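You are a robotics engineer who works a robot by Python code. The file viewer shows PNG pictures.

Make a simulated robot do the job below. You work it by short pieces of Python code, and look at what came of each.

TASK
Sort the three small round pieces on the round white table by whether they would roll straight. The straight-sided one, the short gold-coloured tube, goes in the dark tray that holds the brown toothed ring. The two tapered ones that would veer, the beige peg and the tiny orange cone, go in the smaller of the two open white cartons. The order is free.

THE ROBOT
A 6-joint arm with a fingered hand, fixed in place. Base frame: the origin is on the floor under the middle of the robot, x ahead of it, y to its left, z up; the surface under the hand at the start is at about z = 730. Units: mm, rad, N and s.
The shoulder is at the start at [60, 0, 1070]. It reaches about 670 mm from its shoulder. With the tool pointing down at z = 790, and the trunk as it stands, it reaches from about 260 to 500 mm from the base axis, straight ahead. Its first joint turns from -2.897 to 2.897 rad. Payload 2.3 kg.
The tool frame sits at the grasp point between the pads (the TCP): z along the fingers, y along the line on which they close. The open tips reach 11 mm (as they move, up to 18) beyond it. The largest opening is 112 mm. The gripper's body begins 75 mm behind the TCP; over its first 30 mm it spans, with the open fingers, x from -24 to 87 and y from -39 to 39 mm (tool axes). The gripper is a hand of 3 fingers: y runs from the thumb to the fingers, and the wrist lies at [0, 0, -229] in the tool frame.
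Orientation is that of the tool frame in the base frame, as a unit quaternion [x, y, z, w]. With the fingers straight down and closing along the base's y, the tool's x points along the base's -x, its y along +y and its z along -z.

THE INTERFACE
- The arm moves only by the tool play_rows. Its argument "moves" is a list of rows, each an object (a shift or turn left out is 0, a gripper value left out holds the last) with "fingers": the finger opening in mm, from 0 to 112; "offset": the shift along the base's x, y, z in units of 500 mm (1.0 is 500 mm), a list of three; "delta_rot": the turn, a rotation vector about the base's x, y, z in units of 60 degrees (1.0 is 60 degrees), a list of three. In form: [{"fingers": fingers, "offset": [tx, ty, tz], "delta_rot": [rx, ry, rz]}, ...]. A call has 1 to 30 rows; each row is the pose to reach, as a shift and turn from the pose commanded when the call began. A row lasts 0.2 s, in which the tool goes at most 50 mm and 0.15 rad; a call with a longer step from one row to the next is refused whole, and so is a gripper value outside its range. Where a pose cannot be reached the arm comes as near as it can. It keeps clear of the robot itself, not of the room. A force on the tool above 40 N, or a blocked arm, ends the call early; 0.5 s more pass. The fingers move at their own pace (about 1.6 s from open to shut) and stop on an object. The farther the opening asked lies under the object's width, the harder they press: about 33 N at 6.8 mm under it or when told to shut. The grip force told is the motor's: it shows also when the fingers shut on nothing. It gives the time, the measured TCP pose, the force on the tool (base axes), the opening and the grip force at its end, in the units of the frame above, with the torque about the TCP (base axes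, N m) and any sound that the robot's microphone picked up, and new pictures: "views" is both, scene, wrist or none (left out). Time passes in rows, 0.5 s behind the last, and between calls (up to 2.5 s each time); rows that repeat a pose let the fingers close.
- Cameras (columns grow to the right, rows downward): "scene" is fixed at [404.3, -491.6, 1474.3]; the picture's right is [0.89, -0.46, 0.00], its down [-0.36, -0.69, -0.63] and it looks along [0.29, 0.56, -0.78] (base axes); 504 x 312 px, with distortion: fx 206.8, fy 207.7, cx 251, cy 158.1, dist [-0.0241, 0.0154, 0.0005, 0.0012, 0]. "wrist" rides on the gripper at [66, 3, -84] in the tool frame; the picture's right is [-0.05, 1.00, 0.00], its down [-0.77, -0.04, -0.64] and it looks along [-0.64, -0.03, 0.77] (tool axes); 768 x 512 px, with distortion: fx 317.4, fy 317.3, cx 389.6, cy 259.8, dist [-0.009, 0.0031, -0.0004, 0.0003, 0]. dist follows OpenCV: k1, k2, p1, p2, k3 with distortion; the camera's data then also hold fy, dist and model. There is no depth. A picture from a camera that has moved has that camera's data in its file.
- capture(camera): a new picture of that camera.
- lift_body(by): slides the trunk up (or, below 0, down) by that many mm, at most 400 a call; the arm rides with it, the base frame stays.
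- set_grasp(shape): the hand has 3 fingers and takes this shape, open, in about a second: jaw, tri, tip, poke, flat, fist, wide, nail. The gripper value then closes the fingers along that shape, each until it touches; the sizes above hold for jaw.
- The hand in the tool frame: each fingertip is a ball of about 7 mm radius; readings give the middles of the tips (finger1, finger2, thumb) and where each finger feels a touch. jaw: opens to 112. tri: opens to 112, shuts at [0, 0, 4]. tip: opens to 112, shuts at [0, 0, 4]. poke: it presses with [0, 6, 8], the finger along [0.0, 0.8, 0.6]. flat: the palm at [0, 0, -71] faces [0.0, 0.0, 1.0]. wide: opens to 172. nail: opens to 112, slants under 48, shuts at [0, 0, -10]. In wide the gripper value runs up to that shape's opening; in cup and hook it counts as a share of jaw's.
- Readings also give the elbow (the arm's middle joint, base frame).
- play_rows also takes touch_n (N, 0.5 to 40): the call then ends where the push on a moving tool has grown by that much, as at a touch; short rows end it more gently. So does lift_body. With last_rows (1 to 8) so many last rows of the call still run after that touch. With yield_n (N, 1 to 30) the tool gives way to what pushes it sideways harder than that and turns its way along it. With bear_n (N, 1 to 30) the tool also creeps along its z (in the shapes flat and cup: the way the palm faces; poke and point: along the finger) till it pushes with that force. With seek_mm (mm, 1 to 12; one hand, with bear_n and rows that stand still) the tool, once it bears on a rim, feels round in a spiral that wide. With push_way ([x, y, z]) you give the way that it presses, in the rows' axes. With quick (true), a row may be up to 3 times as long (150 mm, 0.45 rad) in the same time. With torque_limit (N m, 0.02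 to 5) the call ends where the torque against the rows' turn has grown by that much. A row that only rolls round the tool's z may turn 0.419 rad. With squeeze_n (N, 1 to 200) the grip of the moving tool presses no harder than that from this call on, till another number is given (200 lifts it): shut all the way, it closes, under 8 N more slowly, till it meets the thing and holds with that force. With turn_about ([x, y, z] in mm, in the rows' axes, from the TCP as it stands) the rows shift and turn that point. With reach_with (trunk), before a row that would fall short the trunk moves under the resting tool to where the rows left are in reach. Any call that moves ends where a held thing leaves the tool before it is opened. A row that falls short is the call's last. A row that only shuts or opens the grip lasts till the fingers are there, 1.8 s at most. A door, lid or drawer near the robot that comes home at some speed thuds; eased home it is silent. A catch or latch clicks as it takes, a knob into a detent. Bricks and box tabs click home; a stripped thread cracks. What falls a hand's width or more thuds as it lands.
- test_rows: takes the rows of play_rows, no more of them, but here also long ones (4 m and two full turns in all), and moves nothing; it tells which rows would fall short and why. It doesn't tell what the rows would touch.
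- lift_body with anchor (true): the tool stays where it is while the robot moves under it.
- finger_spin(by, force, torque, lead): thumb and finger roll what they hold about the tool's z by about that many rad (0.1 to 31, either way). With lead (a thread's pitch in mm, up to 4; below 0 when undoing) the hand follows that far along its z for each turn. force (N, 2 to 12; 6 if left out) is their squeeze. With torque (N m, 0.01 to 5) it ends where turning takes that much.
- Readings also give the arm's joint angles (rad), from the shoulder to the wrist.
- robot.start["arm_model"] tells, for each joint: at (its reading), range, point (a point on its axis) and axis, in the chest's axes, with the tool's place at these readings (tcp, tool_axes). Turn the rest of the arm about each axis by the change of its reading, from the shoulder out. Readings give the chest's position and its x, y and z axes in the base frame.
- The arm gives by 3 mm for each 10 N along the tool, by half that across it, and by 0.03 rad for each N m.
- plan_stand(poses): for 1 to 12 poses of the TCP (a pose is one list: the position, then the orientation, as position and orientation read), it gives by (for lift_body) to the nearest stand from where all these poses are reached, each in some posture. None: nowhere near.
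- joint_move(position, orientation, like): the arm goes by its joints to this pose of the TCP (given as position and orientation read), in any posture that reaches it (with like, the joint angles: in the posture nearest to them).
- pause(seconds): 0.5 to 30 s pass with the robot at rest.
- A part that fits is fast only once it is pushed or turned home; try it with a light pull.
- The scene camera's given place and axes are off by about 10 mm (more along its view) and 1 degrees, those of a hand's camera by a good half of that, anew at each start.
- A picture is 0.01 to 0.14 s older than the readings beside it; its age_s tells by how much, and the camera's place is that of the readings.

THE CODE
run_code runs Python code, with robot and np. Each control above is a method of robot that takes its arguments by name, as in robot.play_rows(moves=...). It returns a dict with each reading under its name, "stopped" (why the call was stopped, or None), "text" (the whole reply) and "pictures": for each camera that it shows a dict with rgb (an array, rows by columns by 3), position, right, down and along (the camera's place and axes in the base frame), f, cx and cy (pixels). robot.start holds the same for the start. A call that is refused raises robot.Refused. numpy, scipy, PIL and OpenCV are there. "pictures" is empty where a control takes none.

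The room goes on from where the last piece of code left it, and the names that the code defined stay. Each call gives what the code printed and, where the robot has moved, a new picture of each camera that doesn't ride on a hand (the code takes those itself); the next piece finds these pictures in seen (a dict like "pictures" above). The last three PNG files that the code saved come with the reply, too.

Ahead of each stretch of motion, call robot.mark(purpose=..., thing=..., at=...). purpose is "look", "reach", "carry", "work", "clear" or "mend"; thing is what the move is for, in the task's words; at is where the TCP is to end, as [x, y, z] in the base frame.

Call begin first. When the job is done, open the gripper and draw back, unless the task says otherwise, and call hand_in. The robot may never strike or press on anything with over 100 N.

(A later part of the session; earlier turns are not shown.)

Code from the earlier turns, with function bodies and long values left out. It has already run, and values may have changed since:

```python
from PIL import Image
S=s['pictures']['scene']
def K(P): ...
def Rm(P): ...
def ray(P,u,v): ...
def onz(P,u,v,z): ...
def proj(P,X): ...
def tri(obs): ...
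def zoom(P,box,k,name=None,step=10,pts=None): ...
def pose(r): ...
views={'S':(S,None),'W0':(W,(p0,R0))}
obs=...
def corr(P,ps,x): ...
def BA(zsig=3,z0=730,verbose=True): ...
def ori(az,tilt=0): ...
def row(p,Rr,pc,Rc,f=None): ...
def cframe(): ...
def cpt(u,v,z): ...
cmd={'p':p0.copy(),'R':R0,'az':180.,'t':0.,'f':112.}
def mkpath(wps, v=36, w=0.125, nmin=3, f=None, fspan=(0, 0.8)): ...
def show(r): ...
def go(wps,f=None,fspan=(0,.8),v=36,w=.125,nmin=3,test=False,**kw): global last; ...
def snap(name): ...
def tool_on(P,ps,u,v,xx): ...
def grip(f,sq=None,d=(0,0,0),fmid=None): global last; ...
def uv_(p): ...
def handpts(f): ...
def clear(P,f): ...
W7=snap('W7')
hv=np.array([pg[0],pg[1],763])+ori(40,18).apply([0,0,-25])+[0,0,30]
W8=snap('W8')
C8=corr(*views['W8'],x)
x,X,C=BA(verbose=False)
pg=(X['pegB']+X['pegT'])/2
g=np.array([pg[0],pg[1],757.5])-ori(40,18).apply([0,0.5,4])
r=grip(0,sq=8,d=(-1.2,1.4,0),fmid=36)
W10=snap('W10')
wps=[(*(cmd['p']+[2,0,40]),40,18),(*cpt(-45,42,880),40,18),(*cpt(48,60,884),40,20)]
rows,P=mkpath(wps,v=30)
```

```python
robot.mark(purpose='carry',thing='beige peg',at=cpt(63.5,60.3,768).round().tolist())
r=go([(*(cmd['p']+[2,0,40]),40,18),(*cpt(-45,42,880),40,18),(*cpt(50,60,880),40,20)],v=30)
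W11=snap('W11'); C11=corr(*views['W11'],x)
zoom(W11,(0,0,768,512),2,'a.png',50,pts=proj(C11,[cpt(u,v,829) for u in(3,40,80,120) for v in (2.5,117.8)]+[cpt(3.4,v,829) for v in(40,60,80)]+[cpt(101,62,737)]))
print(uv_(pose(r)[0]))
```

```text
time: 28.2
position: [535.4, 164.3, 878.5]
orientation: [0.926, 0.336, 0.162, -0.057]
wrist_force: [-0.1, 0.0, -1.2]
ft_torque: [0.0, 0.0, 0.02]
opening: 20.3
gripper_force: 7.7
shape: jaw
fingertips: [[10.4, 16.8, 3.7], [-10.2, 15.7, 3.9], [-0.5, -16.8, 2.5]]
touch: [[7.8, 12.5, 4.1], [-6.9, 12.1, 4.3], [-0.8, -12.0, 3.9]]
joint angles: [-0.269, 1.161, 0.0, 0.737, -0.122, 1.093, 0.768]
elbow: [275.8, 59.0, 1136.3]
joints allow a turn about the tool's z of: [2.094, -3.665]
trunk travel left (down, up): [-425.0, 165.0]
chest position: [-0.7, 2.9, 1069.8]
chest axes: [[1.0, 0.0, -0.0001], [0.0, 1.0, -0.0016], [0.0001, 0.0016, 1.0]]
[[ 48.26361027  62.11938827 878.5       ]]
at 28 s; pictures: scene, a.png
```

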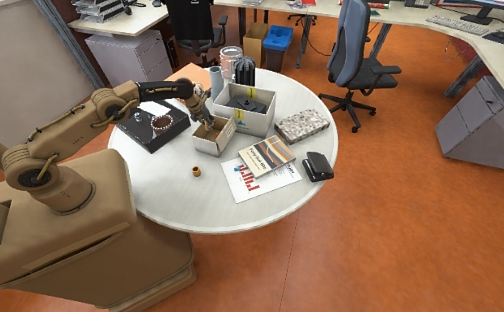

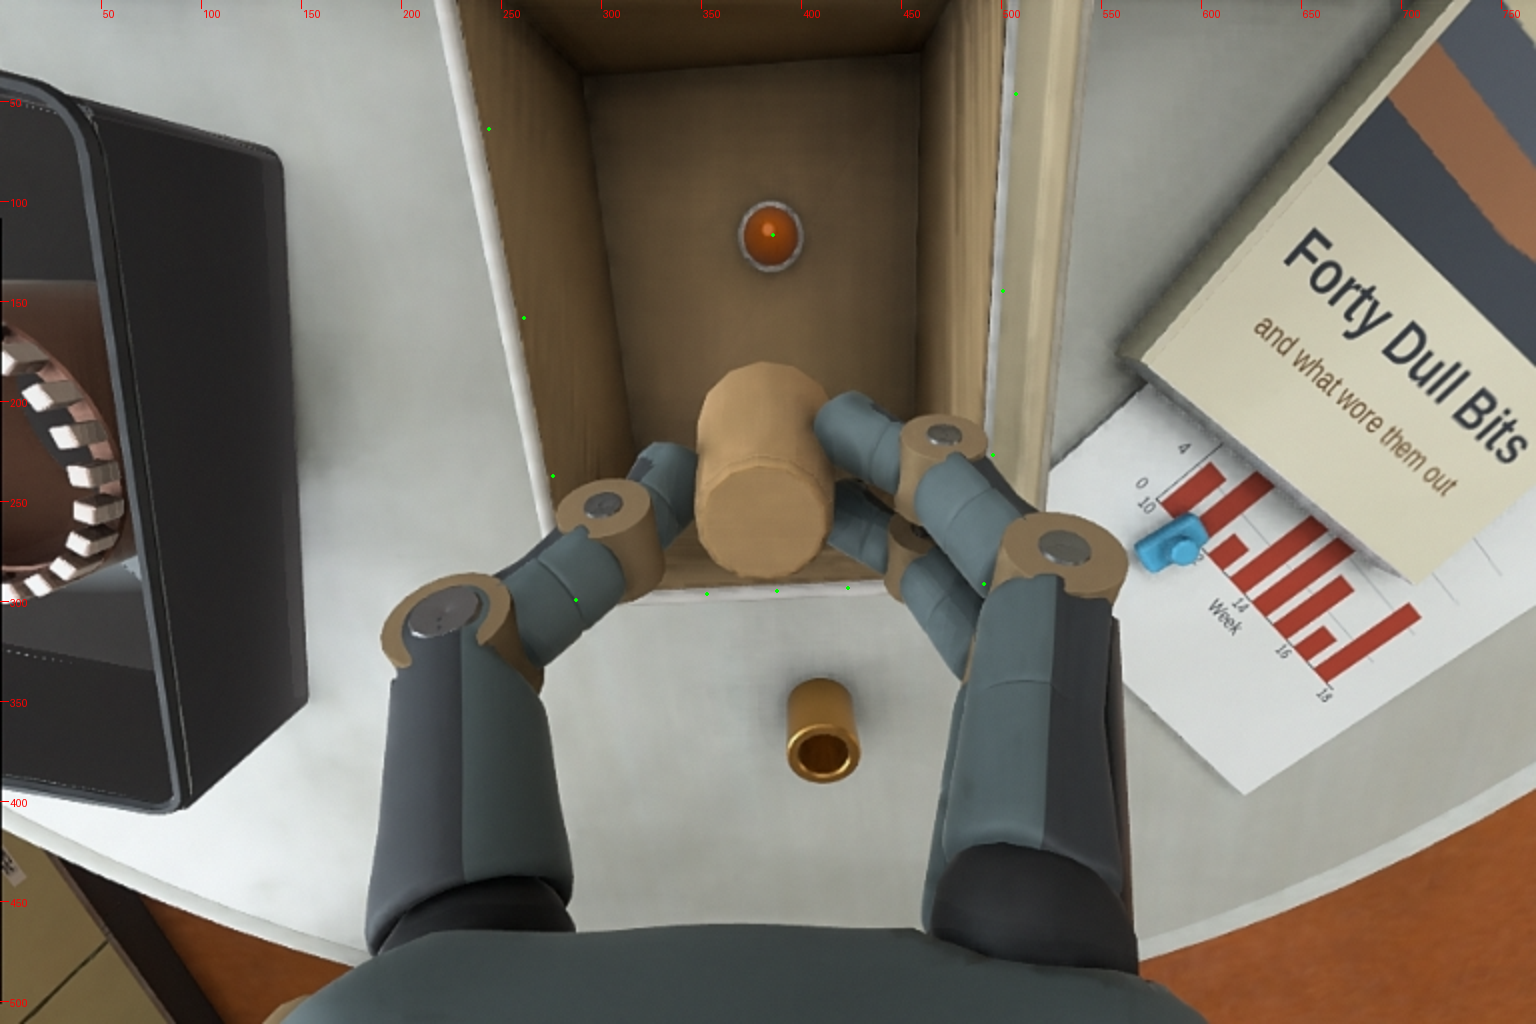

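```python
r=go([(*cpt(60,58,830),40,22),(*cpt(65.5,58,777),40,23.5)],v=22)
if r is not None and r['stopped'] is None:
    print(uv_(pose(r)[0]))
    r=go([(*cpt(65.5,58,764),40,23.5)],v=5,touch_n=2)
print(uv_(pose(last)[0]))
W12=snap('W12'); zoom(W12,(0,0,768,512),2,'a.png',50)
```

```text
time: 30.1
position: [547.2, 175.8, 775.9]
orientation: [0.92, 0.334, 0.191, -0.069]
wrist_force: [-0.1, 0.4, -1.1]
ft_torque: [0.01, 0.04, 0.02]
opening: 20.1
gripper_force: 8.0
shape: jaw
fingertips: [[10.4, 16.8, 3.7], [-10.2, 15.7, 3.9], [-0.5, -16.8, 2.5]]
touch: [[7.1, 13.3, 3.7], [-6.9, 11.0, 4.9], [-0.2, -11.7, 3.7]]
joint angles: [-0.274, 1.539, 0.0, 0.463, -0.005, 0.908, 0.771]
elbow: [281.6, 62.5, 1047.3]
joints allow a turn about the tool's z of: [2.094, -3.665]
trunk travel left (down, up): [-425.0, 165.0]
chest position: [-0.6, 3.0, 1069.8]
chest axes: [[1.0, 0.0, -0.0001], [0.0, 1.0, -0.0017], [0.0001, 0.0017, 1.0]]
[[ 64.70651662  61.06069534 775.9       ]]
time: 31.8
position: [547.3, 177.6, 767.7]
orientation: [0.92, 0.334, 0.191, -0.069]
wrist_force: [-0.3, 0.6, -0.3]
ft_torque: [-0.04, -0.01, 0.02]
opening: 20.1
gripper_force: 8.4
shape: jaw
fingertips: [[10.4, 16.8, 3.7], [-10.2, 15.7, 3.9], [-0.5, -16.8, 2.5]]
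touch: [[7.2, 12.9, 3.2], [-7.3, 12.1, 4.8], [-0.2, -12.1, 3.9]]
joint angles: [-0.276, 1.613, 0.0, 0.347, -0.03, 0.955, 0.773]
elbow: [279.2, 63.4, 1032.1]
joints allow a turn about the tool's z of: [2.094, -3.665]
trunk travel left (down, up): [-425.0, 165.0]
chest position: [-0.7, 2.9, 1069.8]
chest axes: [[1.0, 0.0, 0.0], [0.0, 1.0, -0.0016], [0.0, 0.0016, 1.0]]
stopped in row 6: the force on the tool changed by as much as was asked; the commanded pose now lies on the row's line, as far along as the tool got
[[ 65.95334578  59.75861353 767.7       ]]
at 32 s; pictures: scene, a.png
```

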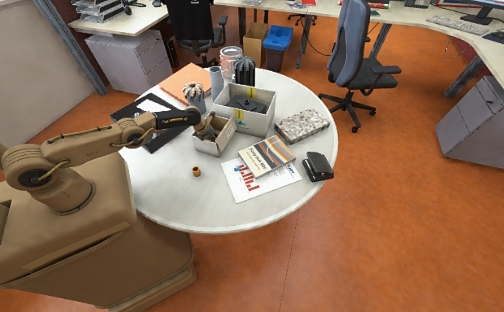

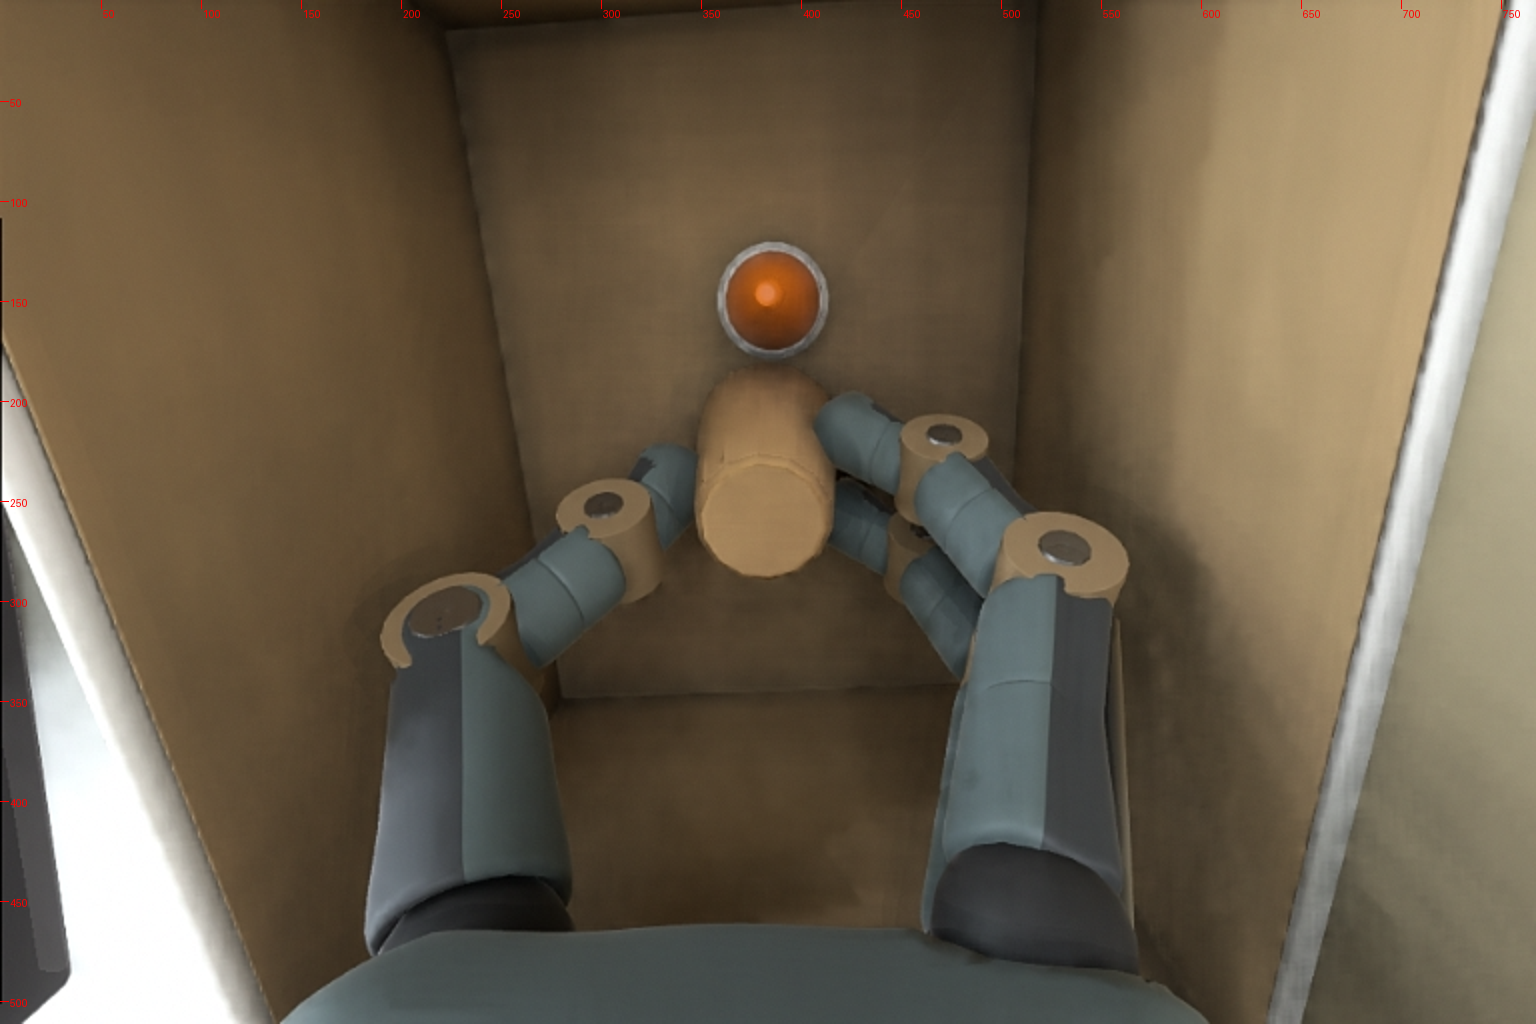

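```python
cmd.update(p=cpt(66,59.5,767.7),R=ori(40,23.5),az=40.,t=23.5,f=20.)
robot.mark(purpose='clear',thing='beige peg',at=cpt(48,60,866).round().tolist())
r=grip(34)
W13=snap('W13'); zoom(W13,(150,80,630,400),2,'a.png',20)
if 'touch' not in r or not r.get('touch'):
    wps=[(*cpt(63,59.5,815),40,22.5),(*cpt(48,60,866),40,19)]
    print(clear(mkpath(wps,v=30)[1],34))
    r=go(wps,v=30)
    W14=snap('W14'); zoom(W14,(0,0,768,512),2,'b.png',50,pts=proj(corr(*views['W14'],x),[X['tubeT']]))
```

```text
time: 33.0
position: [547.3, 177.6, 767.5]
orientation: [0.92, 0.334, 0.191, -0.069]
wrist_force: [0.3, -0.6, -0.8]
mean force: [0.12, -0.02, -0.02]
ft_torque: [0.0, 0.0, 0.02]
opening: 33.3
gripper_force: 0.1
shape: jaw
fingertips: [[9.7, 23.8, 3.9], [-9.8, 24.2, 4.3], [0.3, -23.9, 3.5]]
joint angles: [-0.276, 1.614, 0.0, 0.347, -0.028, 0.955, 0.773]
elbow: [279.2, 63.4, 1032.1]
joints allow a turn about the tool's z of: [2.094, -3.665]
trunk travel left (down, up): [-425.0, 165.0]
chest position: [-0.7, 2.9, 1069.8]
chest axes: [[1.0, 0.0, 0.0], [0.0, 1.0, -0.0016], [0.0, 0.0016, 1.0]]
[10.3 58.8  5.   7.4]
time: 34.6
position: [533.7, 164.7, 865.7]
orientation: [0.928, 0.336, 0.154, -0.053]
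wrist_force: [0.8, -0.9, 0.2]
ft_torque: [0.03, 0.01, 0.0]
opening: 33.9
gripper_force: 0.0
shape: jaw
fingertips: [[9.7, 23.8, 3.9], [-9.8, 24.2, 4.3], [0.3, -23.9, 3.5]]
joint angles: [-0.274, 1.183, 0.0, 0.745, -0.126, 1.072, 0.78]
elbow: [274.4, 58.0, 1129.3]
joints allow a turn about the tool's z of: [2.094, -3.665]
trunk travel left (down, up): [-425.0, 165.0]
chest position: [-0.6, 2.9, 1069.8]
chest axes: [[1.0, 0.0, -0.0001], [0.0, 1.0, -0.0016], [0.0001, 0.0016, 1.0]]
at 35 s; pictures: scene, a.png, b.png
```

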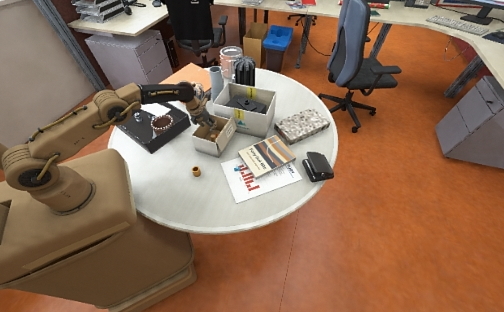

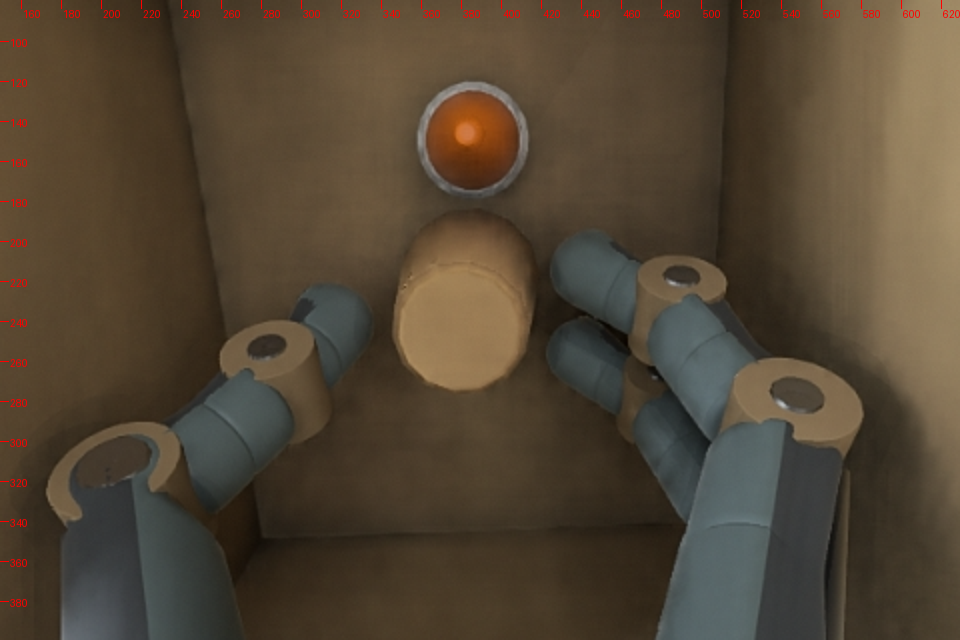

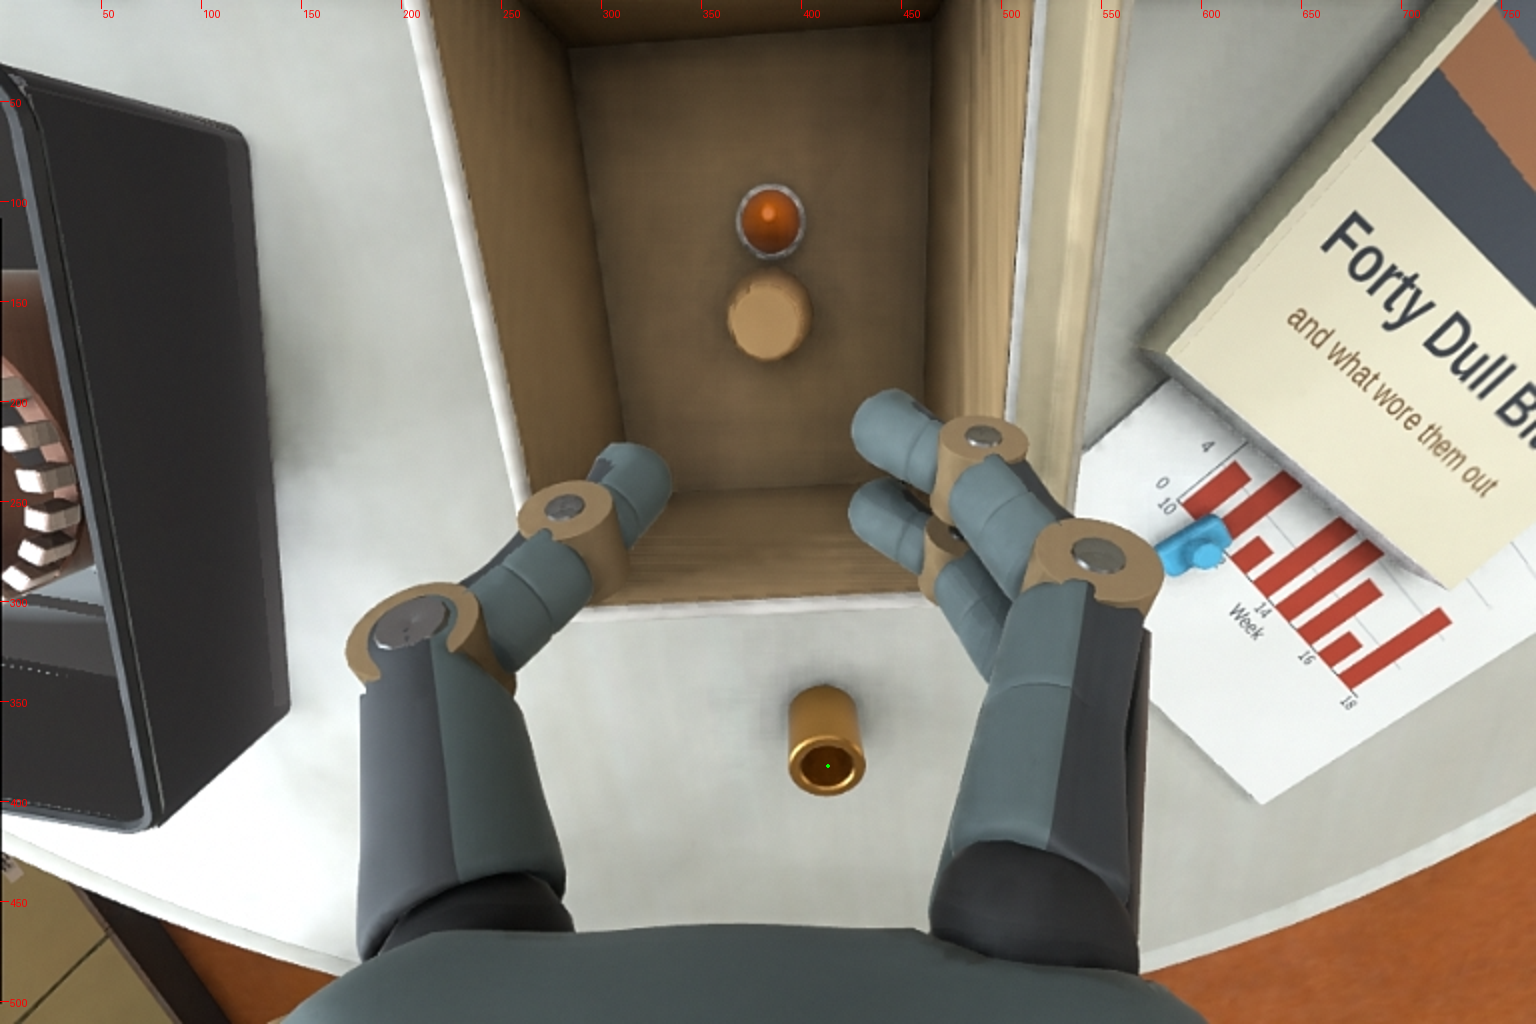

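```python
tb=(X['tubeT']+X['tubeB'])/2; print(tb)
robot.mark(purpose='reach',thing='short gold-coloured tube',at=[round(tb[0]),round(tb[1]),752])
wps=[(*cpt(-40,66,864),38,9),(tb[0]+4,tb[1]+3,825,36,1),(tb[0],tb[1],795,36,0)]
print(np.c_[uv_(mkpath(wps,v=30)[1][:,:3])].round())
r=go(wps,v=30,f=52,fspan=(.2,.8))
W15=snap('W15'); C15=corr(*views['W15'],x)
zoom(W15,(250,90,530,330),5,'a.png',10,pts=proj(C15,[X['tubeT'],X['tubeB']]))
```

```text
[420.95299426  49.773829   746.64653456]
[[  43.   60.  866.]
 [  27.   61.  866.]
 [   0.   63.  865.]
 [ -26.   65.  865.]
 [ -52.   67.  862.]
 [ -76.   71.  853.]
 [ -98.   74.  839.]
 [-111.   75.  816.]
 [-113.   75.  800.]
 [-113.   75.  795.]]
time: 37.2
position: [420.8, 48.8, 794.5]
orientation: [0.951, 0.309, 0.0, -0.001]
wrist_force: [1.0, 0.5, 0.2]
ft_torque: [-0.01, 0.0, 0.0]
opening: 51.3
gripper_force: 0.0
shape: jaw
fingertips: [[9.8, 32.4, 4.3], [-9.8, 32.4, 3.6], [-0.4, -32.9, 3.4]]
joint angles: [-0.133, 0.993, 0.0, 1.475, -0.201, 0.782, 0.869]
elbow: [265.5, 26.8, 1170.1]
joints allow a turn about the tool's z of: [2.094, -3.84]
trunk travel left (down, up): [-425.0, 165.0]
chest position: [-0.8, 2.7, 1069.8]
chest axes: [[1.0, 0.0, 0.0001], [0.0, 1.0, -0.0014], [-0.0001, 0.0014, 1.0]]
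at 37 s; pictures: scene, a.png
```

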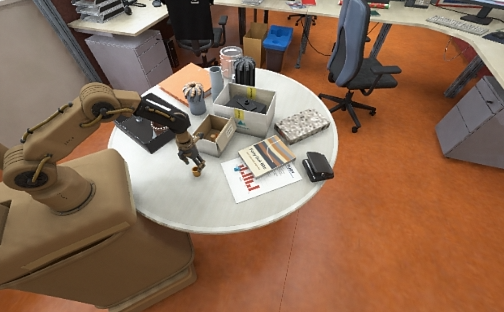

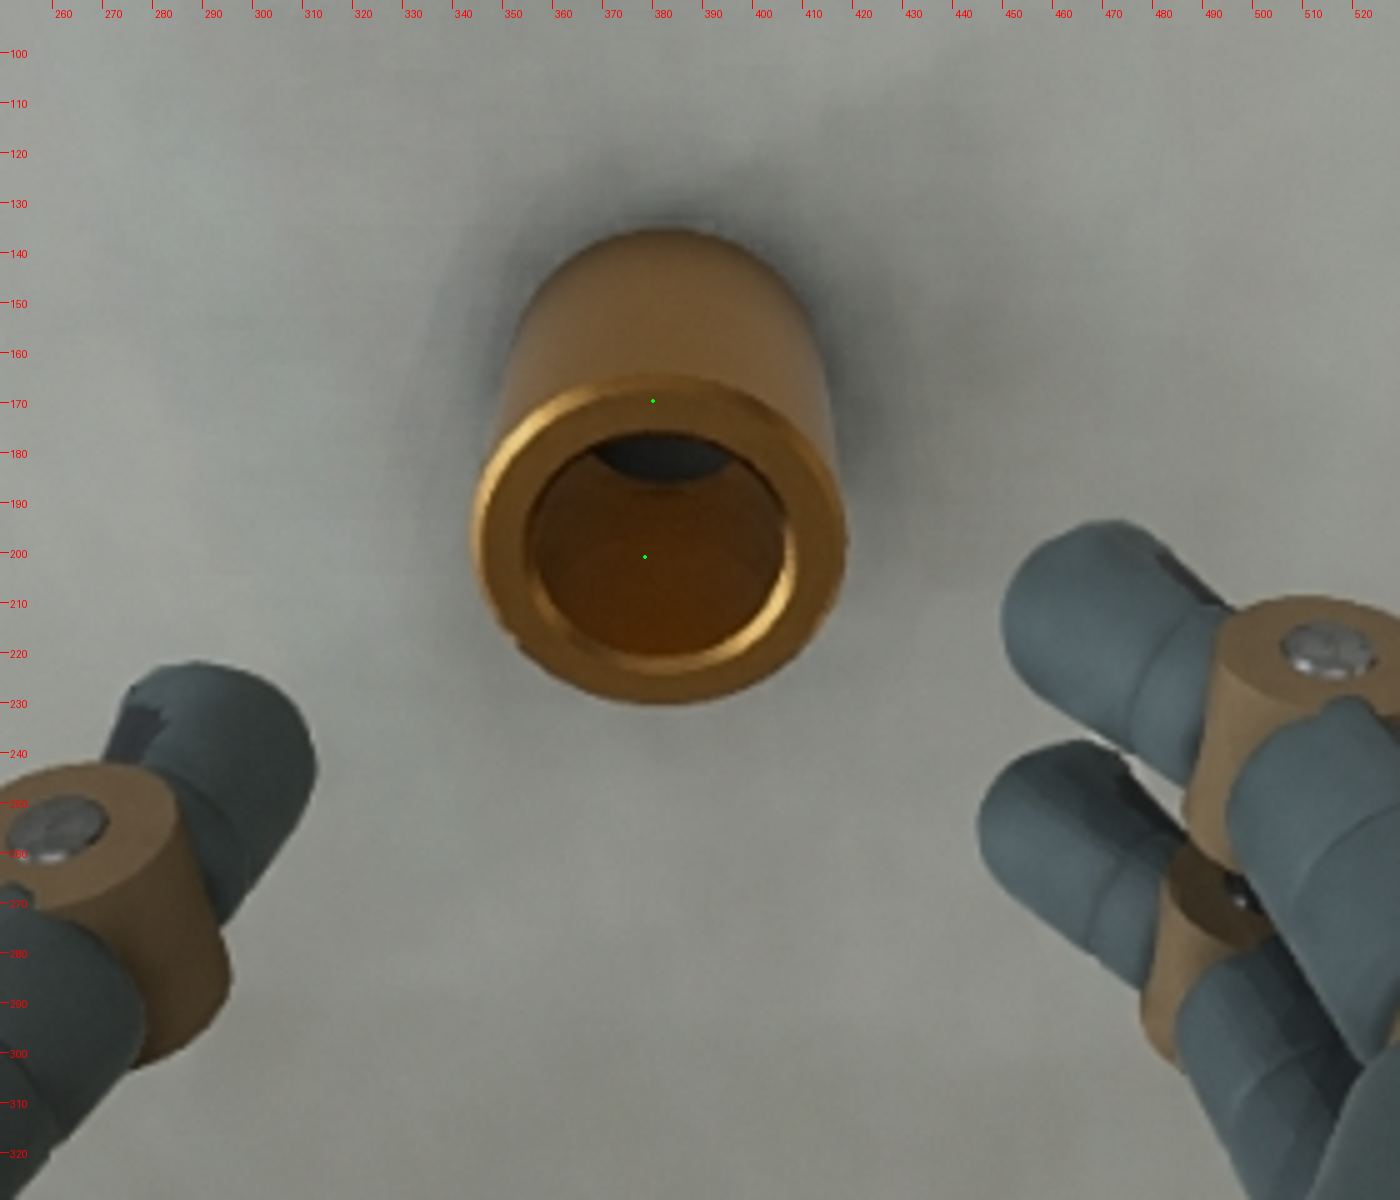

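```python
t1=onz(C15,381.8,199.7,763.5); print(t1)
g=np.array([t1[0],t1[1],752.5])+(cmd['p']-pose(last)[0])*[1,1,0]
r=go([(*g,36,0)],v=18,f=46)
if r is not None and r['stopped'] is None:
    r=grip(0,sq=10)
W16=snap('W16'); zoom(W16,(150,150,630,400),3,'a.png',20)
C4=corr(*views['W4'],x)
for n,uv,z in[('rim far-right',(55,68),804),('rim near-right',(97,414),804),('base far right',(154,95),733),('base near right',(159,360),733),('ring edge',(74,250),793)]: print(n,onz(C4,*uv,z).round())
```

```text
[422.68634118  49.03282294 763.5       ]
time: 38.4
position: [421.9, 49.7, 751.5]
orientation: [0.951, 0.308, 0.0, -0.002]
wrist_force: [-0.6, 0.1, -0.1]
ft_torque: [-0.02, 0.04, 0.0]
opening: 45.7
gripper_force: 0.0
shape: jaw
fingertips: [[9.8, 29.8, 3.6], [-10.3, 30.5, 3.5], [0.2, -29.8, 3.2]]
joint angles: [-0.133, 1.143, 0.0, 1.393, -0.178, 0.703, 0.892]
elbow: [281.1, 27.2, 1139.0]
joints allow a turn about the tool's z of: [2.094, -3.84]
trunk travel left (down, up): [-425.0, 165.0]
chest position: [-0.8, 2.7, 1069.8]
chest axes: [[1.0, 0.0, 0.0], [0.0, 1.0, -0.0014], [0.0, 0.0014, 1.0]]
time: 40.0
position: [421.9, 49.6, 751.3]
orientation: [0.951, 0.308, 0.0, -0.001]
wrist_force: [0.6, 0.4, 0.8]
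mean force: [-0.05, -0.08, 0.18]
ft_torque: [0.0, 0.01, 0.02]
opening: 26.6
gripper_force: 10.3
shape: jaw
fingertips: [[10.1, 20.1, 3.0], [-9.9, 19.1, 4.5], [-0.3, -20.3, 3.0]]
touch: [[7.9, 14.7, 4.0], [-7.8, 16.2, 4.1], [-0.7, -14.4, 3.2]]
joint angles: [-0.133, 1.143, 0.0, 1.395, -0.178, 0.702, 0.894]
elbow: [281.1, 27.2, 1139.0]
joints allow a turn about the tool's z of: [2.094, -3.84]
trunk travel left (down, up): [-425.0, 165.0]
chest position: [-0.7, 2.7, 1069.8]
chest axes: [[1.0, 0.0, 0.0], [0.0, 1.0, -0.0014], [0.0, 0.0014, 1.0]]
rim far-right [491. 357. 804.]
rim near-right [272. 253. 804.]
base far right [489. 355. 733.]
base near right [269. 253. 733.]
ring edge [386. 321. 793.]
at 40 s; pictures: scene, a.png
```

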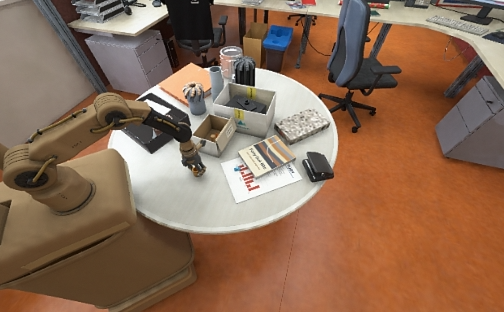

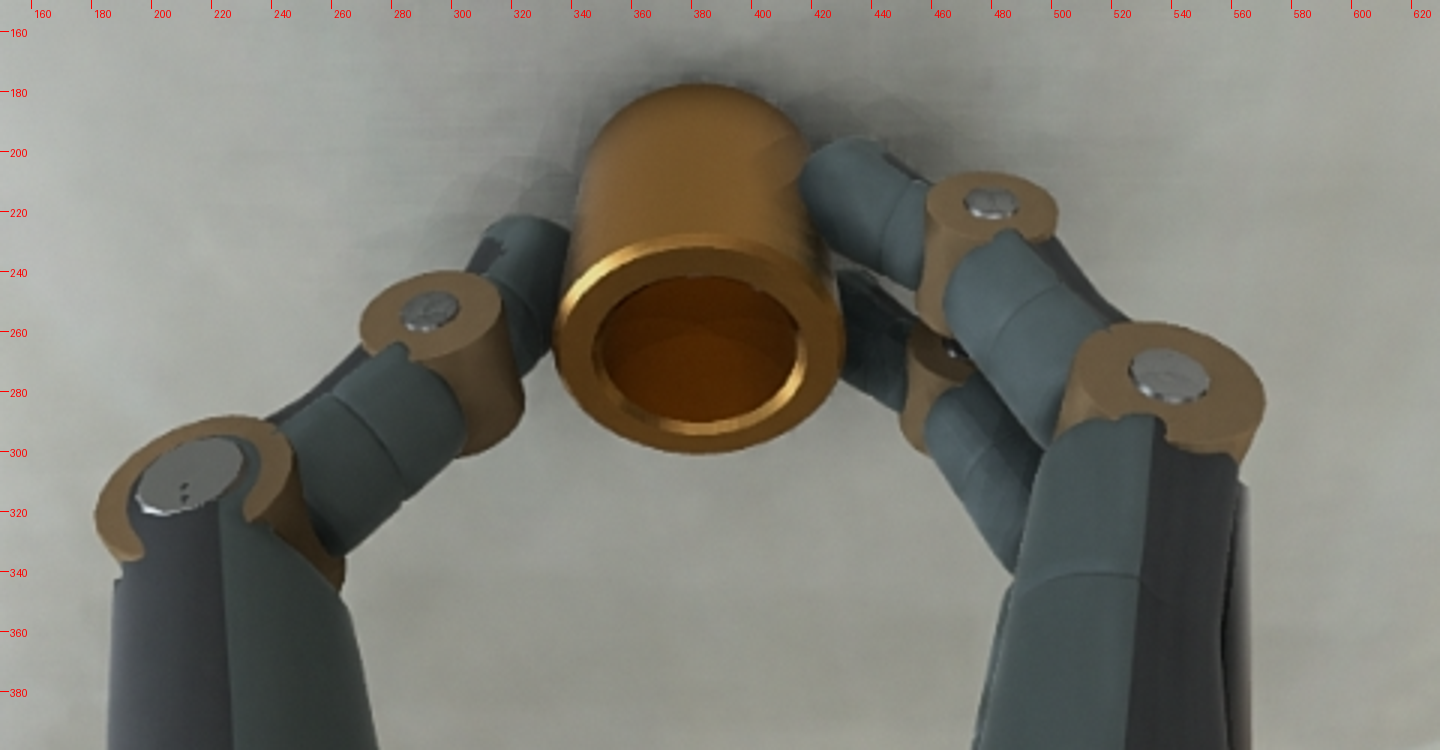

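```python
tO=np.array([266,251.,0]); e1=np.array([0.905,0.425,0]); e2=np.array([-0.425,0.905,0])
def tpt(a,b,z): return tO+e1*a+e2*b+[0,0,z]
robot.mark(purpose='carry',thing='short gold-coloured tube',at=tpt(47,105,757).round().tolist())
r=go([(cmd['p'][0]-4,cmd['p'][1]+4,795,35,0),(340,200,855,30,0),(*tpt(47,105,850),25,0)],v=34)
W17=snap('W17'); C17=corr(*views['W17'],x)
zoom(W17,(0,0,768,512),2,'a.png',50,pts=proj(C17,[tpt(47,105,735),tpt(0,0,804),tpt(0,100,804),tpt(0,200,804),tpt(100,0,804),X['ring']]))
```

```text
time: 43.5
position: [263.1, 366.5, 850.1]
orientation: [0.976, 0.217, 0.001, 0.001]
wrist_force: [0.0, -0.2, -2.9]
ft_torque: [-0.04, 0.01, -0.02]
opening: 26.1
gripper_force: 9.6
shape: jaw
fingertips: [[10.8, 18.7, 4.4], [-9.9, 19.1, 4.5], [-0.3, -20.3, 3.0]]
touch: [[8.1, 15.3, 3.4], [-6.8, 15.8, 3.9], [-0.3, -15.0, 3.9]]
joint angles: [-1.059, 1.08, 0.0, 0.979, -0.353, 1.271, 1.84]
elbow: [165.8, 190.3, 1154.6]
joints allow a turn about the tool's z of: [1.047, -4.712]
trunk travel left (down, up): [-425.0, 165.0]
chest position: [-0.3, 3.5, 1071.1]
chest axes: [[1.0, 0.0, 0.0005], [0.0, 1.0, -0.0025], [-0.0005, 0.0025, 1.0]]
at 44 s; pictures: scene, a.png
```

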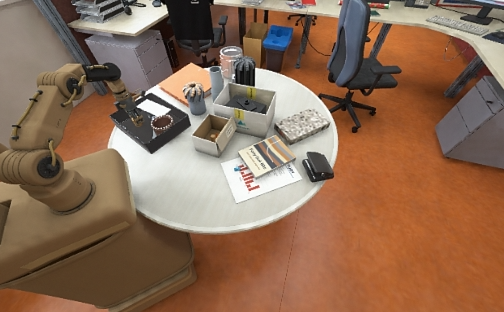

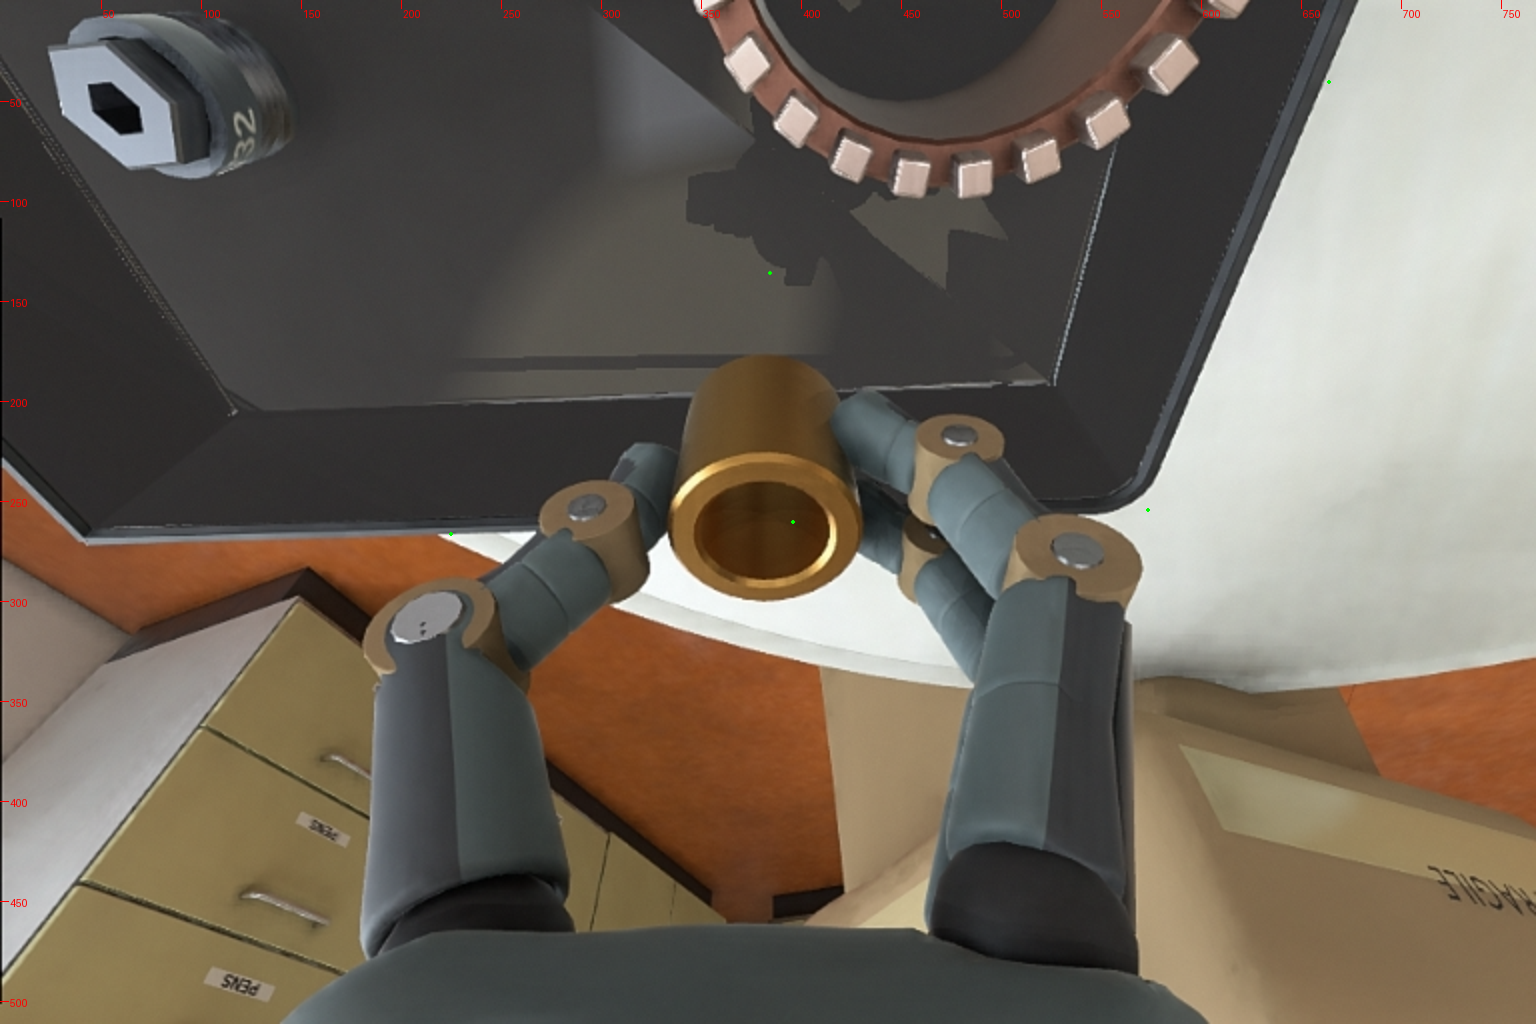

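```python
def tuv(p): return np.round([(p-tO)@e1,(p-tO)@e2,p[2]],1)
ring_e=[tuv(onz(C17,*uv,793)) for uv in[(470,98),(425,91),(395,74)]]
wall_e=[tuv(onz(C17,*uv,804)) for uv in[(250,263),(530,249)]]
print('ring',ring_e,'wall',wall_e,'floor edge',[tuv(onz(C17,*uv,736)) for uv in[(118,205),(526,191)]],'tcp',tuv(pose(last)[0]))
if min(a[0] for a in ring_e)>78 and max(a[0] for a in wall_e)<14:
    r=go([(*tpt(47,105,768),25,0)],v=24)
    if r is not None and r['stopped'] is None:
        r=go([(*tpt(47,105,751),25,0)],v=5,touch_n=2.5)
    W18=snap('W18'); zoom(W18,(0,0,768,512),2,'a.png',50)
```

```text
ring [array([ 81.2,  65.3, 793. ]), array([ 84.8,  84.7, 793. ]), array([ 91.8,  97.2, 793. ])] wall [array([  1.9, 184.4, 804. ]), array([  5.1,  25.4, 804. ])] floor edge [array([  5.9, 307.1, 736. ]), array([  3.6,   5.4, 736. ])] tcp [ 46.5 105.8 850.1]
time: 45.0
position: [263.5, 364.7, 767.0]
orientation: [0.976, 0.217, 0.0, 0.001]
wrist_force: [0.6, 0.0, -1.2]
ft_torque: [-0.01, -0.01, -0.01]
opening: 26.1
gripper_force: 9.8
shape: jaw
fingertips: [[10.8, 18.7, 4.4], [-9.9, 19.1, 4.5], [-0.3, -20.3, 3.0]]
touch: [[7.9, 15.2, 3.9], [-7.0, 14.7, 3.9], [0.5, -14.7, 3.3]]
joint angles: [-1.058, 1.316, 0.0, 0.895, -0.291, 1.084, 1.897]
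elbow: [171.8, 200.6, 1099.9]
joints allow a turn about the tool's z of: [1.047, -4.887]
trunk travel left (down, up): [-425.0, 165.0]
chest position: [-0.2, 3.6, 1071.1]
chest axes: [[1.0, 0.0, 0.0005], [0.0, 1.0, -0.0026], [-0.0005, 0.0026, 1.0]]
time: 46.6
position: [264.3, 367.4, 757.5]
orientation: [0.976, 0.217, 0.001, 0.001]
wrist_force: [-0.7, -0.3, -0.9]
ft_torque: [0.02, -0.03, 0.0]
opening: 26.3
gripper_force: 9.8
shape: jaw
fingertips: [[10.8, 18.7, 4.4], [-9.9, 19.1, 4.5], [-0.3, -20.3, 3.0]]
touch: [[8.3, 14.3, 3.8], [-6.7, 14.7, 4.1], [0.1, -15.1, 2.3]]
joint angles: [-1.059, 1.36, 0.0, 0.852, -0.291, 1.084, 1.899]
elbow: [173.5, 197.5, 1089.0]
joints allow a turn about the tool's z of: [1.047, -4.887]
trunk travel left (down, up): [-425.0, 165.0]
chest position: [-0.3, 3.5, 1071.1]
chest axes: [[1.0, 0.0, 0.0006], [0.0, 1.0, -0.0025], [-0.0006, 0.0025, 1.0]]
stopped in row 5: the force on the tool changed by as much as was asked; the commanded pose now lies on the row's line, as far along as the tool got
at 47 s; pictures: scene, a.png
```

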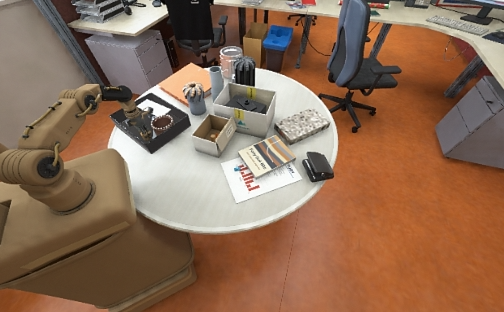

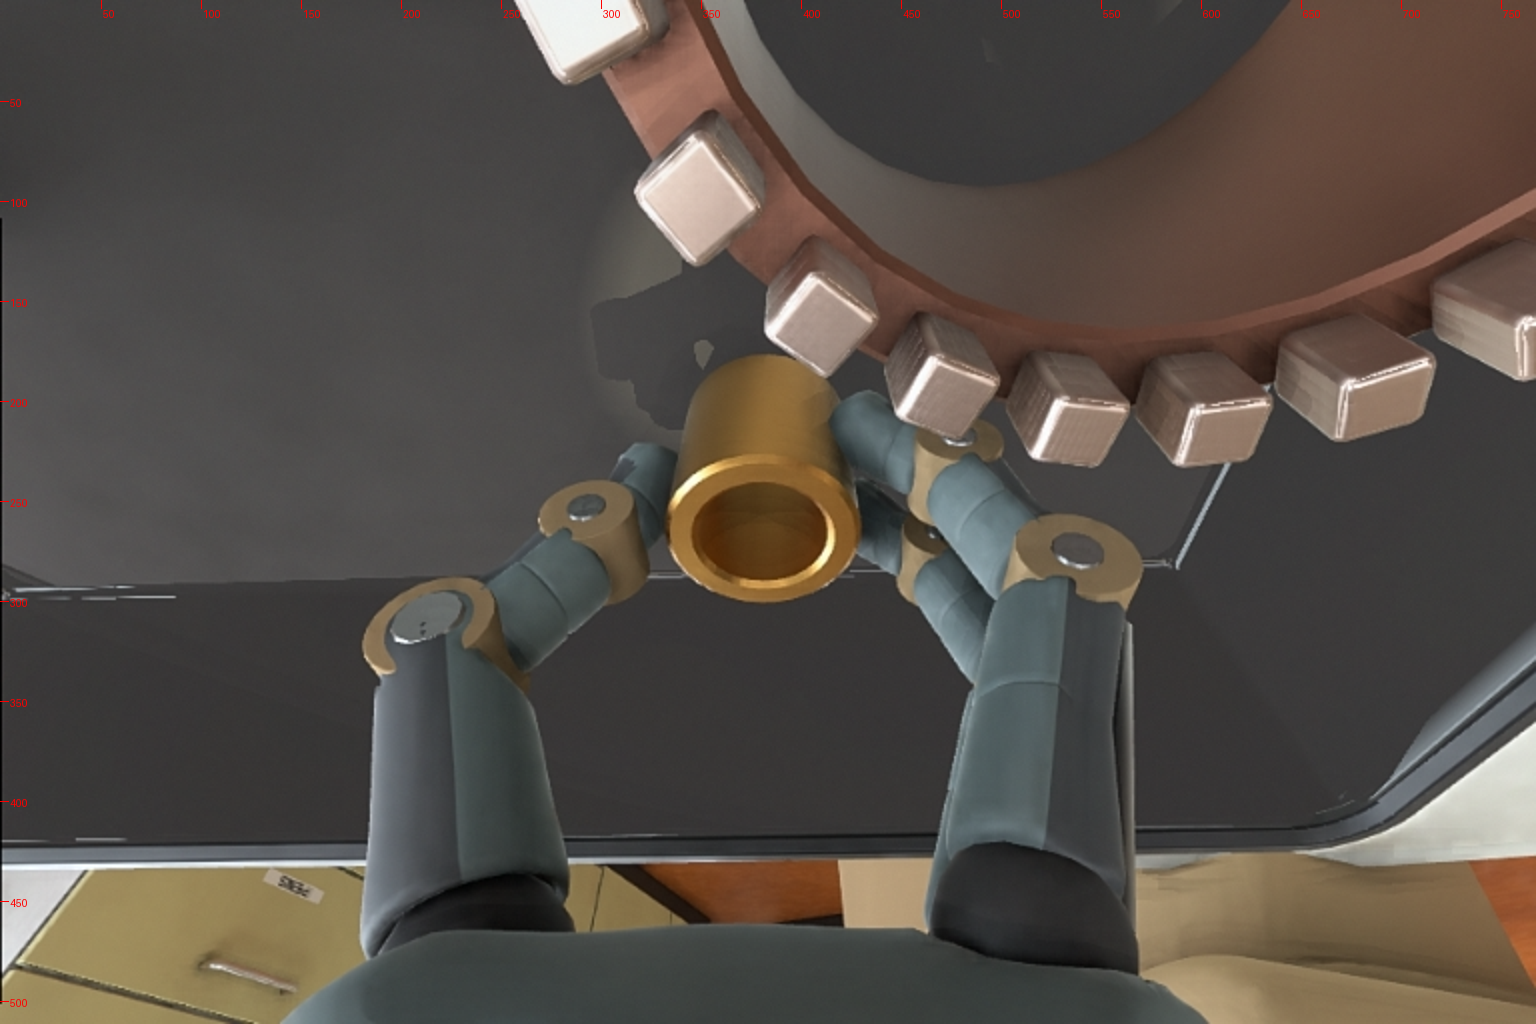

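```python
cmd.update(p=pose(last)[0].copy(),R=ori(25,0),az=25.,t=0.,f=26.)
end=np.array([275,335,960.])
robot.mark(purpose='clear',thing='short gold-coloured tube',at=end.tolist())
r=grip(46)
W19=snap('W19')
if not r.get('touch'):
    r=go([(cmd['p'][0],cmd['p'][1],850,25,0),(*end,25,0)],v=34,f=90,fspan=(.45,.95))
W20=snap('W20'); S2=robot.capture(camera='scene')['pictures']['scene']
zoom(W20,(0,0,768,512),2,'a.png',50)
a=zoom(S,(100,40,345,240),4,step=20); b=zoom(S2,(100,40,345,240),4,step=20)
im=Image.new('RGB',(a.width*2,a.height)); im.paste(a,(0,0)); im.paste(b,(a.width,0)); im.save('b.png')
d=np.abs(S['rgb'].astype(int)-S2['rgb']).max(2); Image.fromarray(np.clip(d*3,0,255).astype('uint8')).resize((1512,936)).save('c.png')
```

```text
time: 47.9
position: [264.9, 366.7, 756.2]
orientation: [0.976, 0.217, 0.001, 0.001]
wrist_force: [0.2, 0.4, -0.1]
mean force: [0.08, 0.04, -0.05]
ft_torque: [-0.02, 0.0, -0.01]
opening: 45.6
gripper_force: 0.0
shape: jaw
fingertips: [[10.4, 28.9, 4.3], [-9.2, 29.3, 3.8], [-0.6, -29.4, 2.9]]
joint angles: [-1.061, 1.363, 0.0, 0.848, -0.291, 1.086, 1.901]
elbow: [172.9, 202.7, 1087.6]
joints allow a turn about the tool's z of: [1.047, -4.887]
trunk travel left (down, up): [-425.0, 165.0]
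chest position: [-0.3, 3.4, 1071.1]
chest axes: [[1.0, 0.0, 0.0006], [0.0, 1.0, -0.0025], [-0.0006, 0.0025, 1.0]]
time: 50.3
position: [273.4, 335.3, 960.2]
orientation: [0.976, 0.218, 0.0, 0.002]
wrist_force: [0.1, 0.1, 0.4]
ft_torque: [-0.03, 0.03, -0.01]
opening: 87.3
gripper_force: 0.0
shape: jaw
fingertips: [[10.0, 51.4, 4.9], [-9.1, 51.2, 3.2], [-0.9, -52.0, 3.7]]
joint angles: [-0.998, 0.787, 0.0, 1.023, -0.471, 1.59, 1.66]
elbow: [158.1, 151.6, 1211.5]
joints allow a turn about the tool's z of: [1.222, -4.538]
trunk travel left (down, up): [-425.0, 165.0]
chest position: [-0.3, 3.2, 1071.1]
chest axes: [[1.0, 0.0, 0.0006], [0.0, 1.0, -0.0023], [-0.0006, 0.0023, 1.0]]
at 50 s; pictures: scene, a.png, b.png, c.png
```

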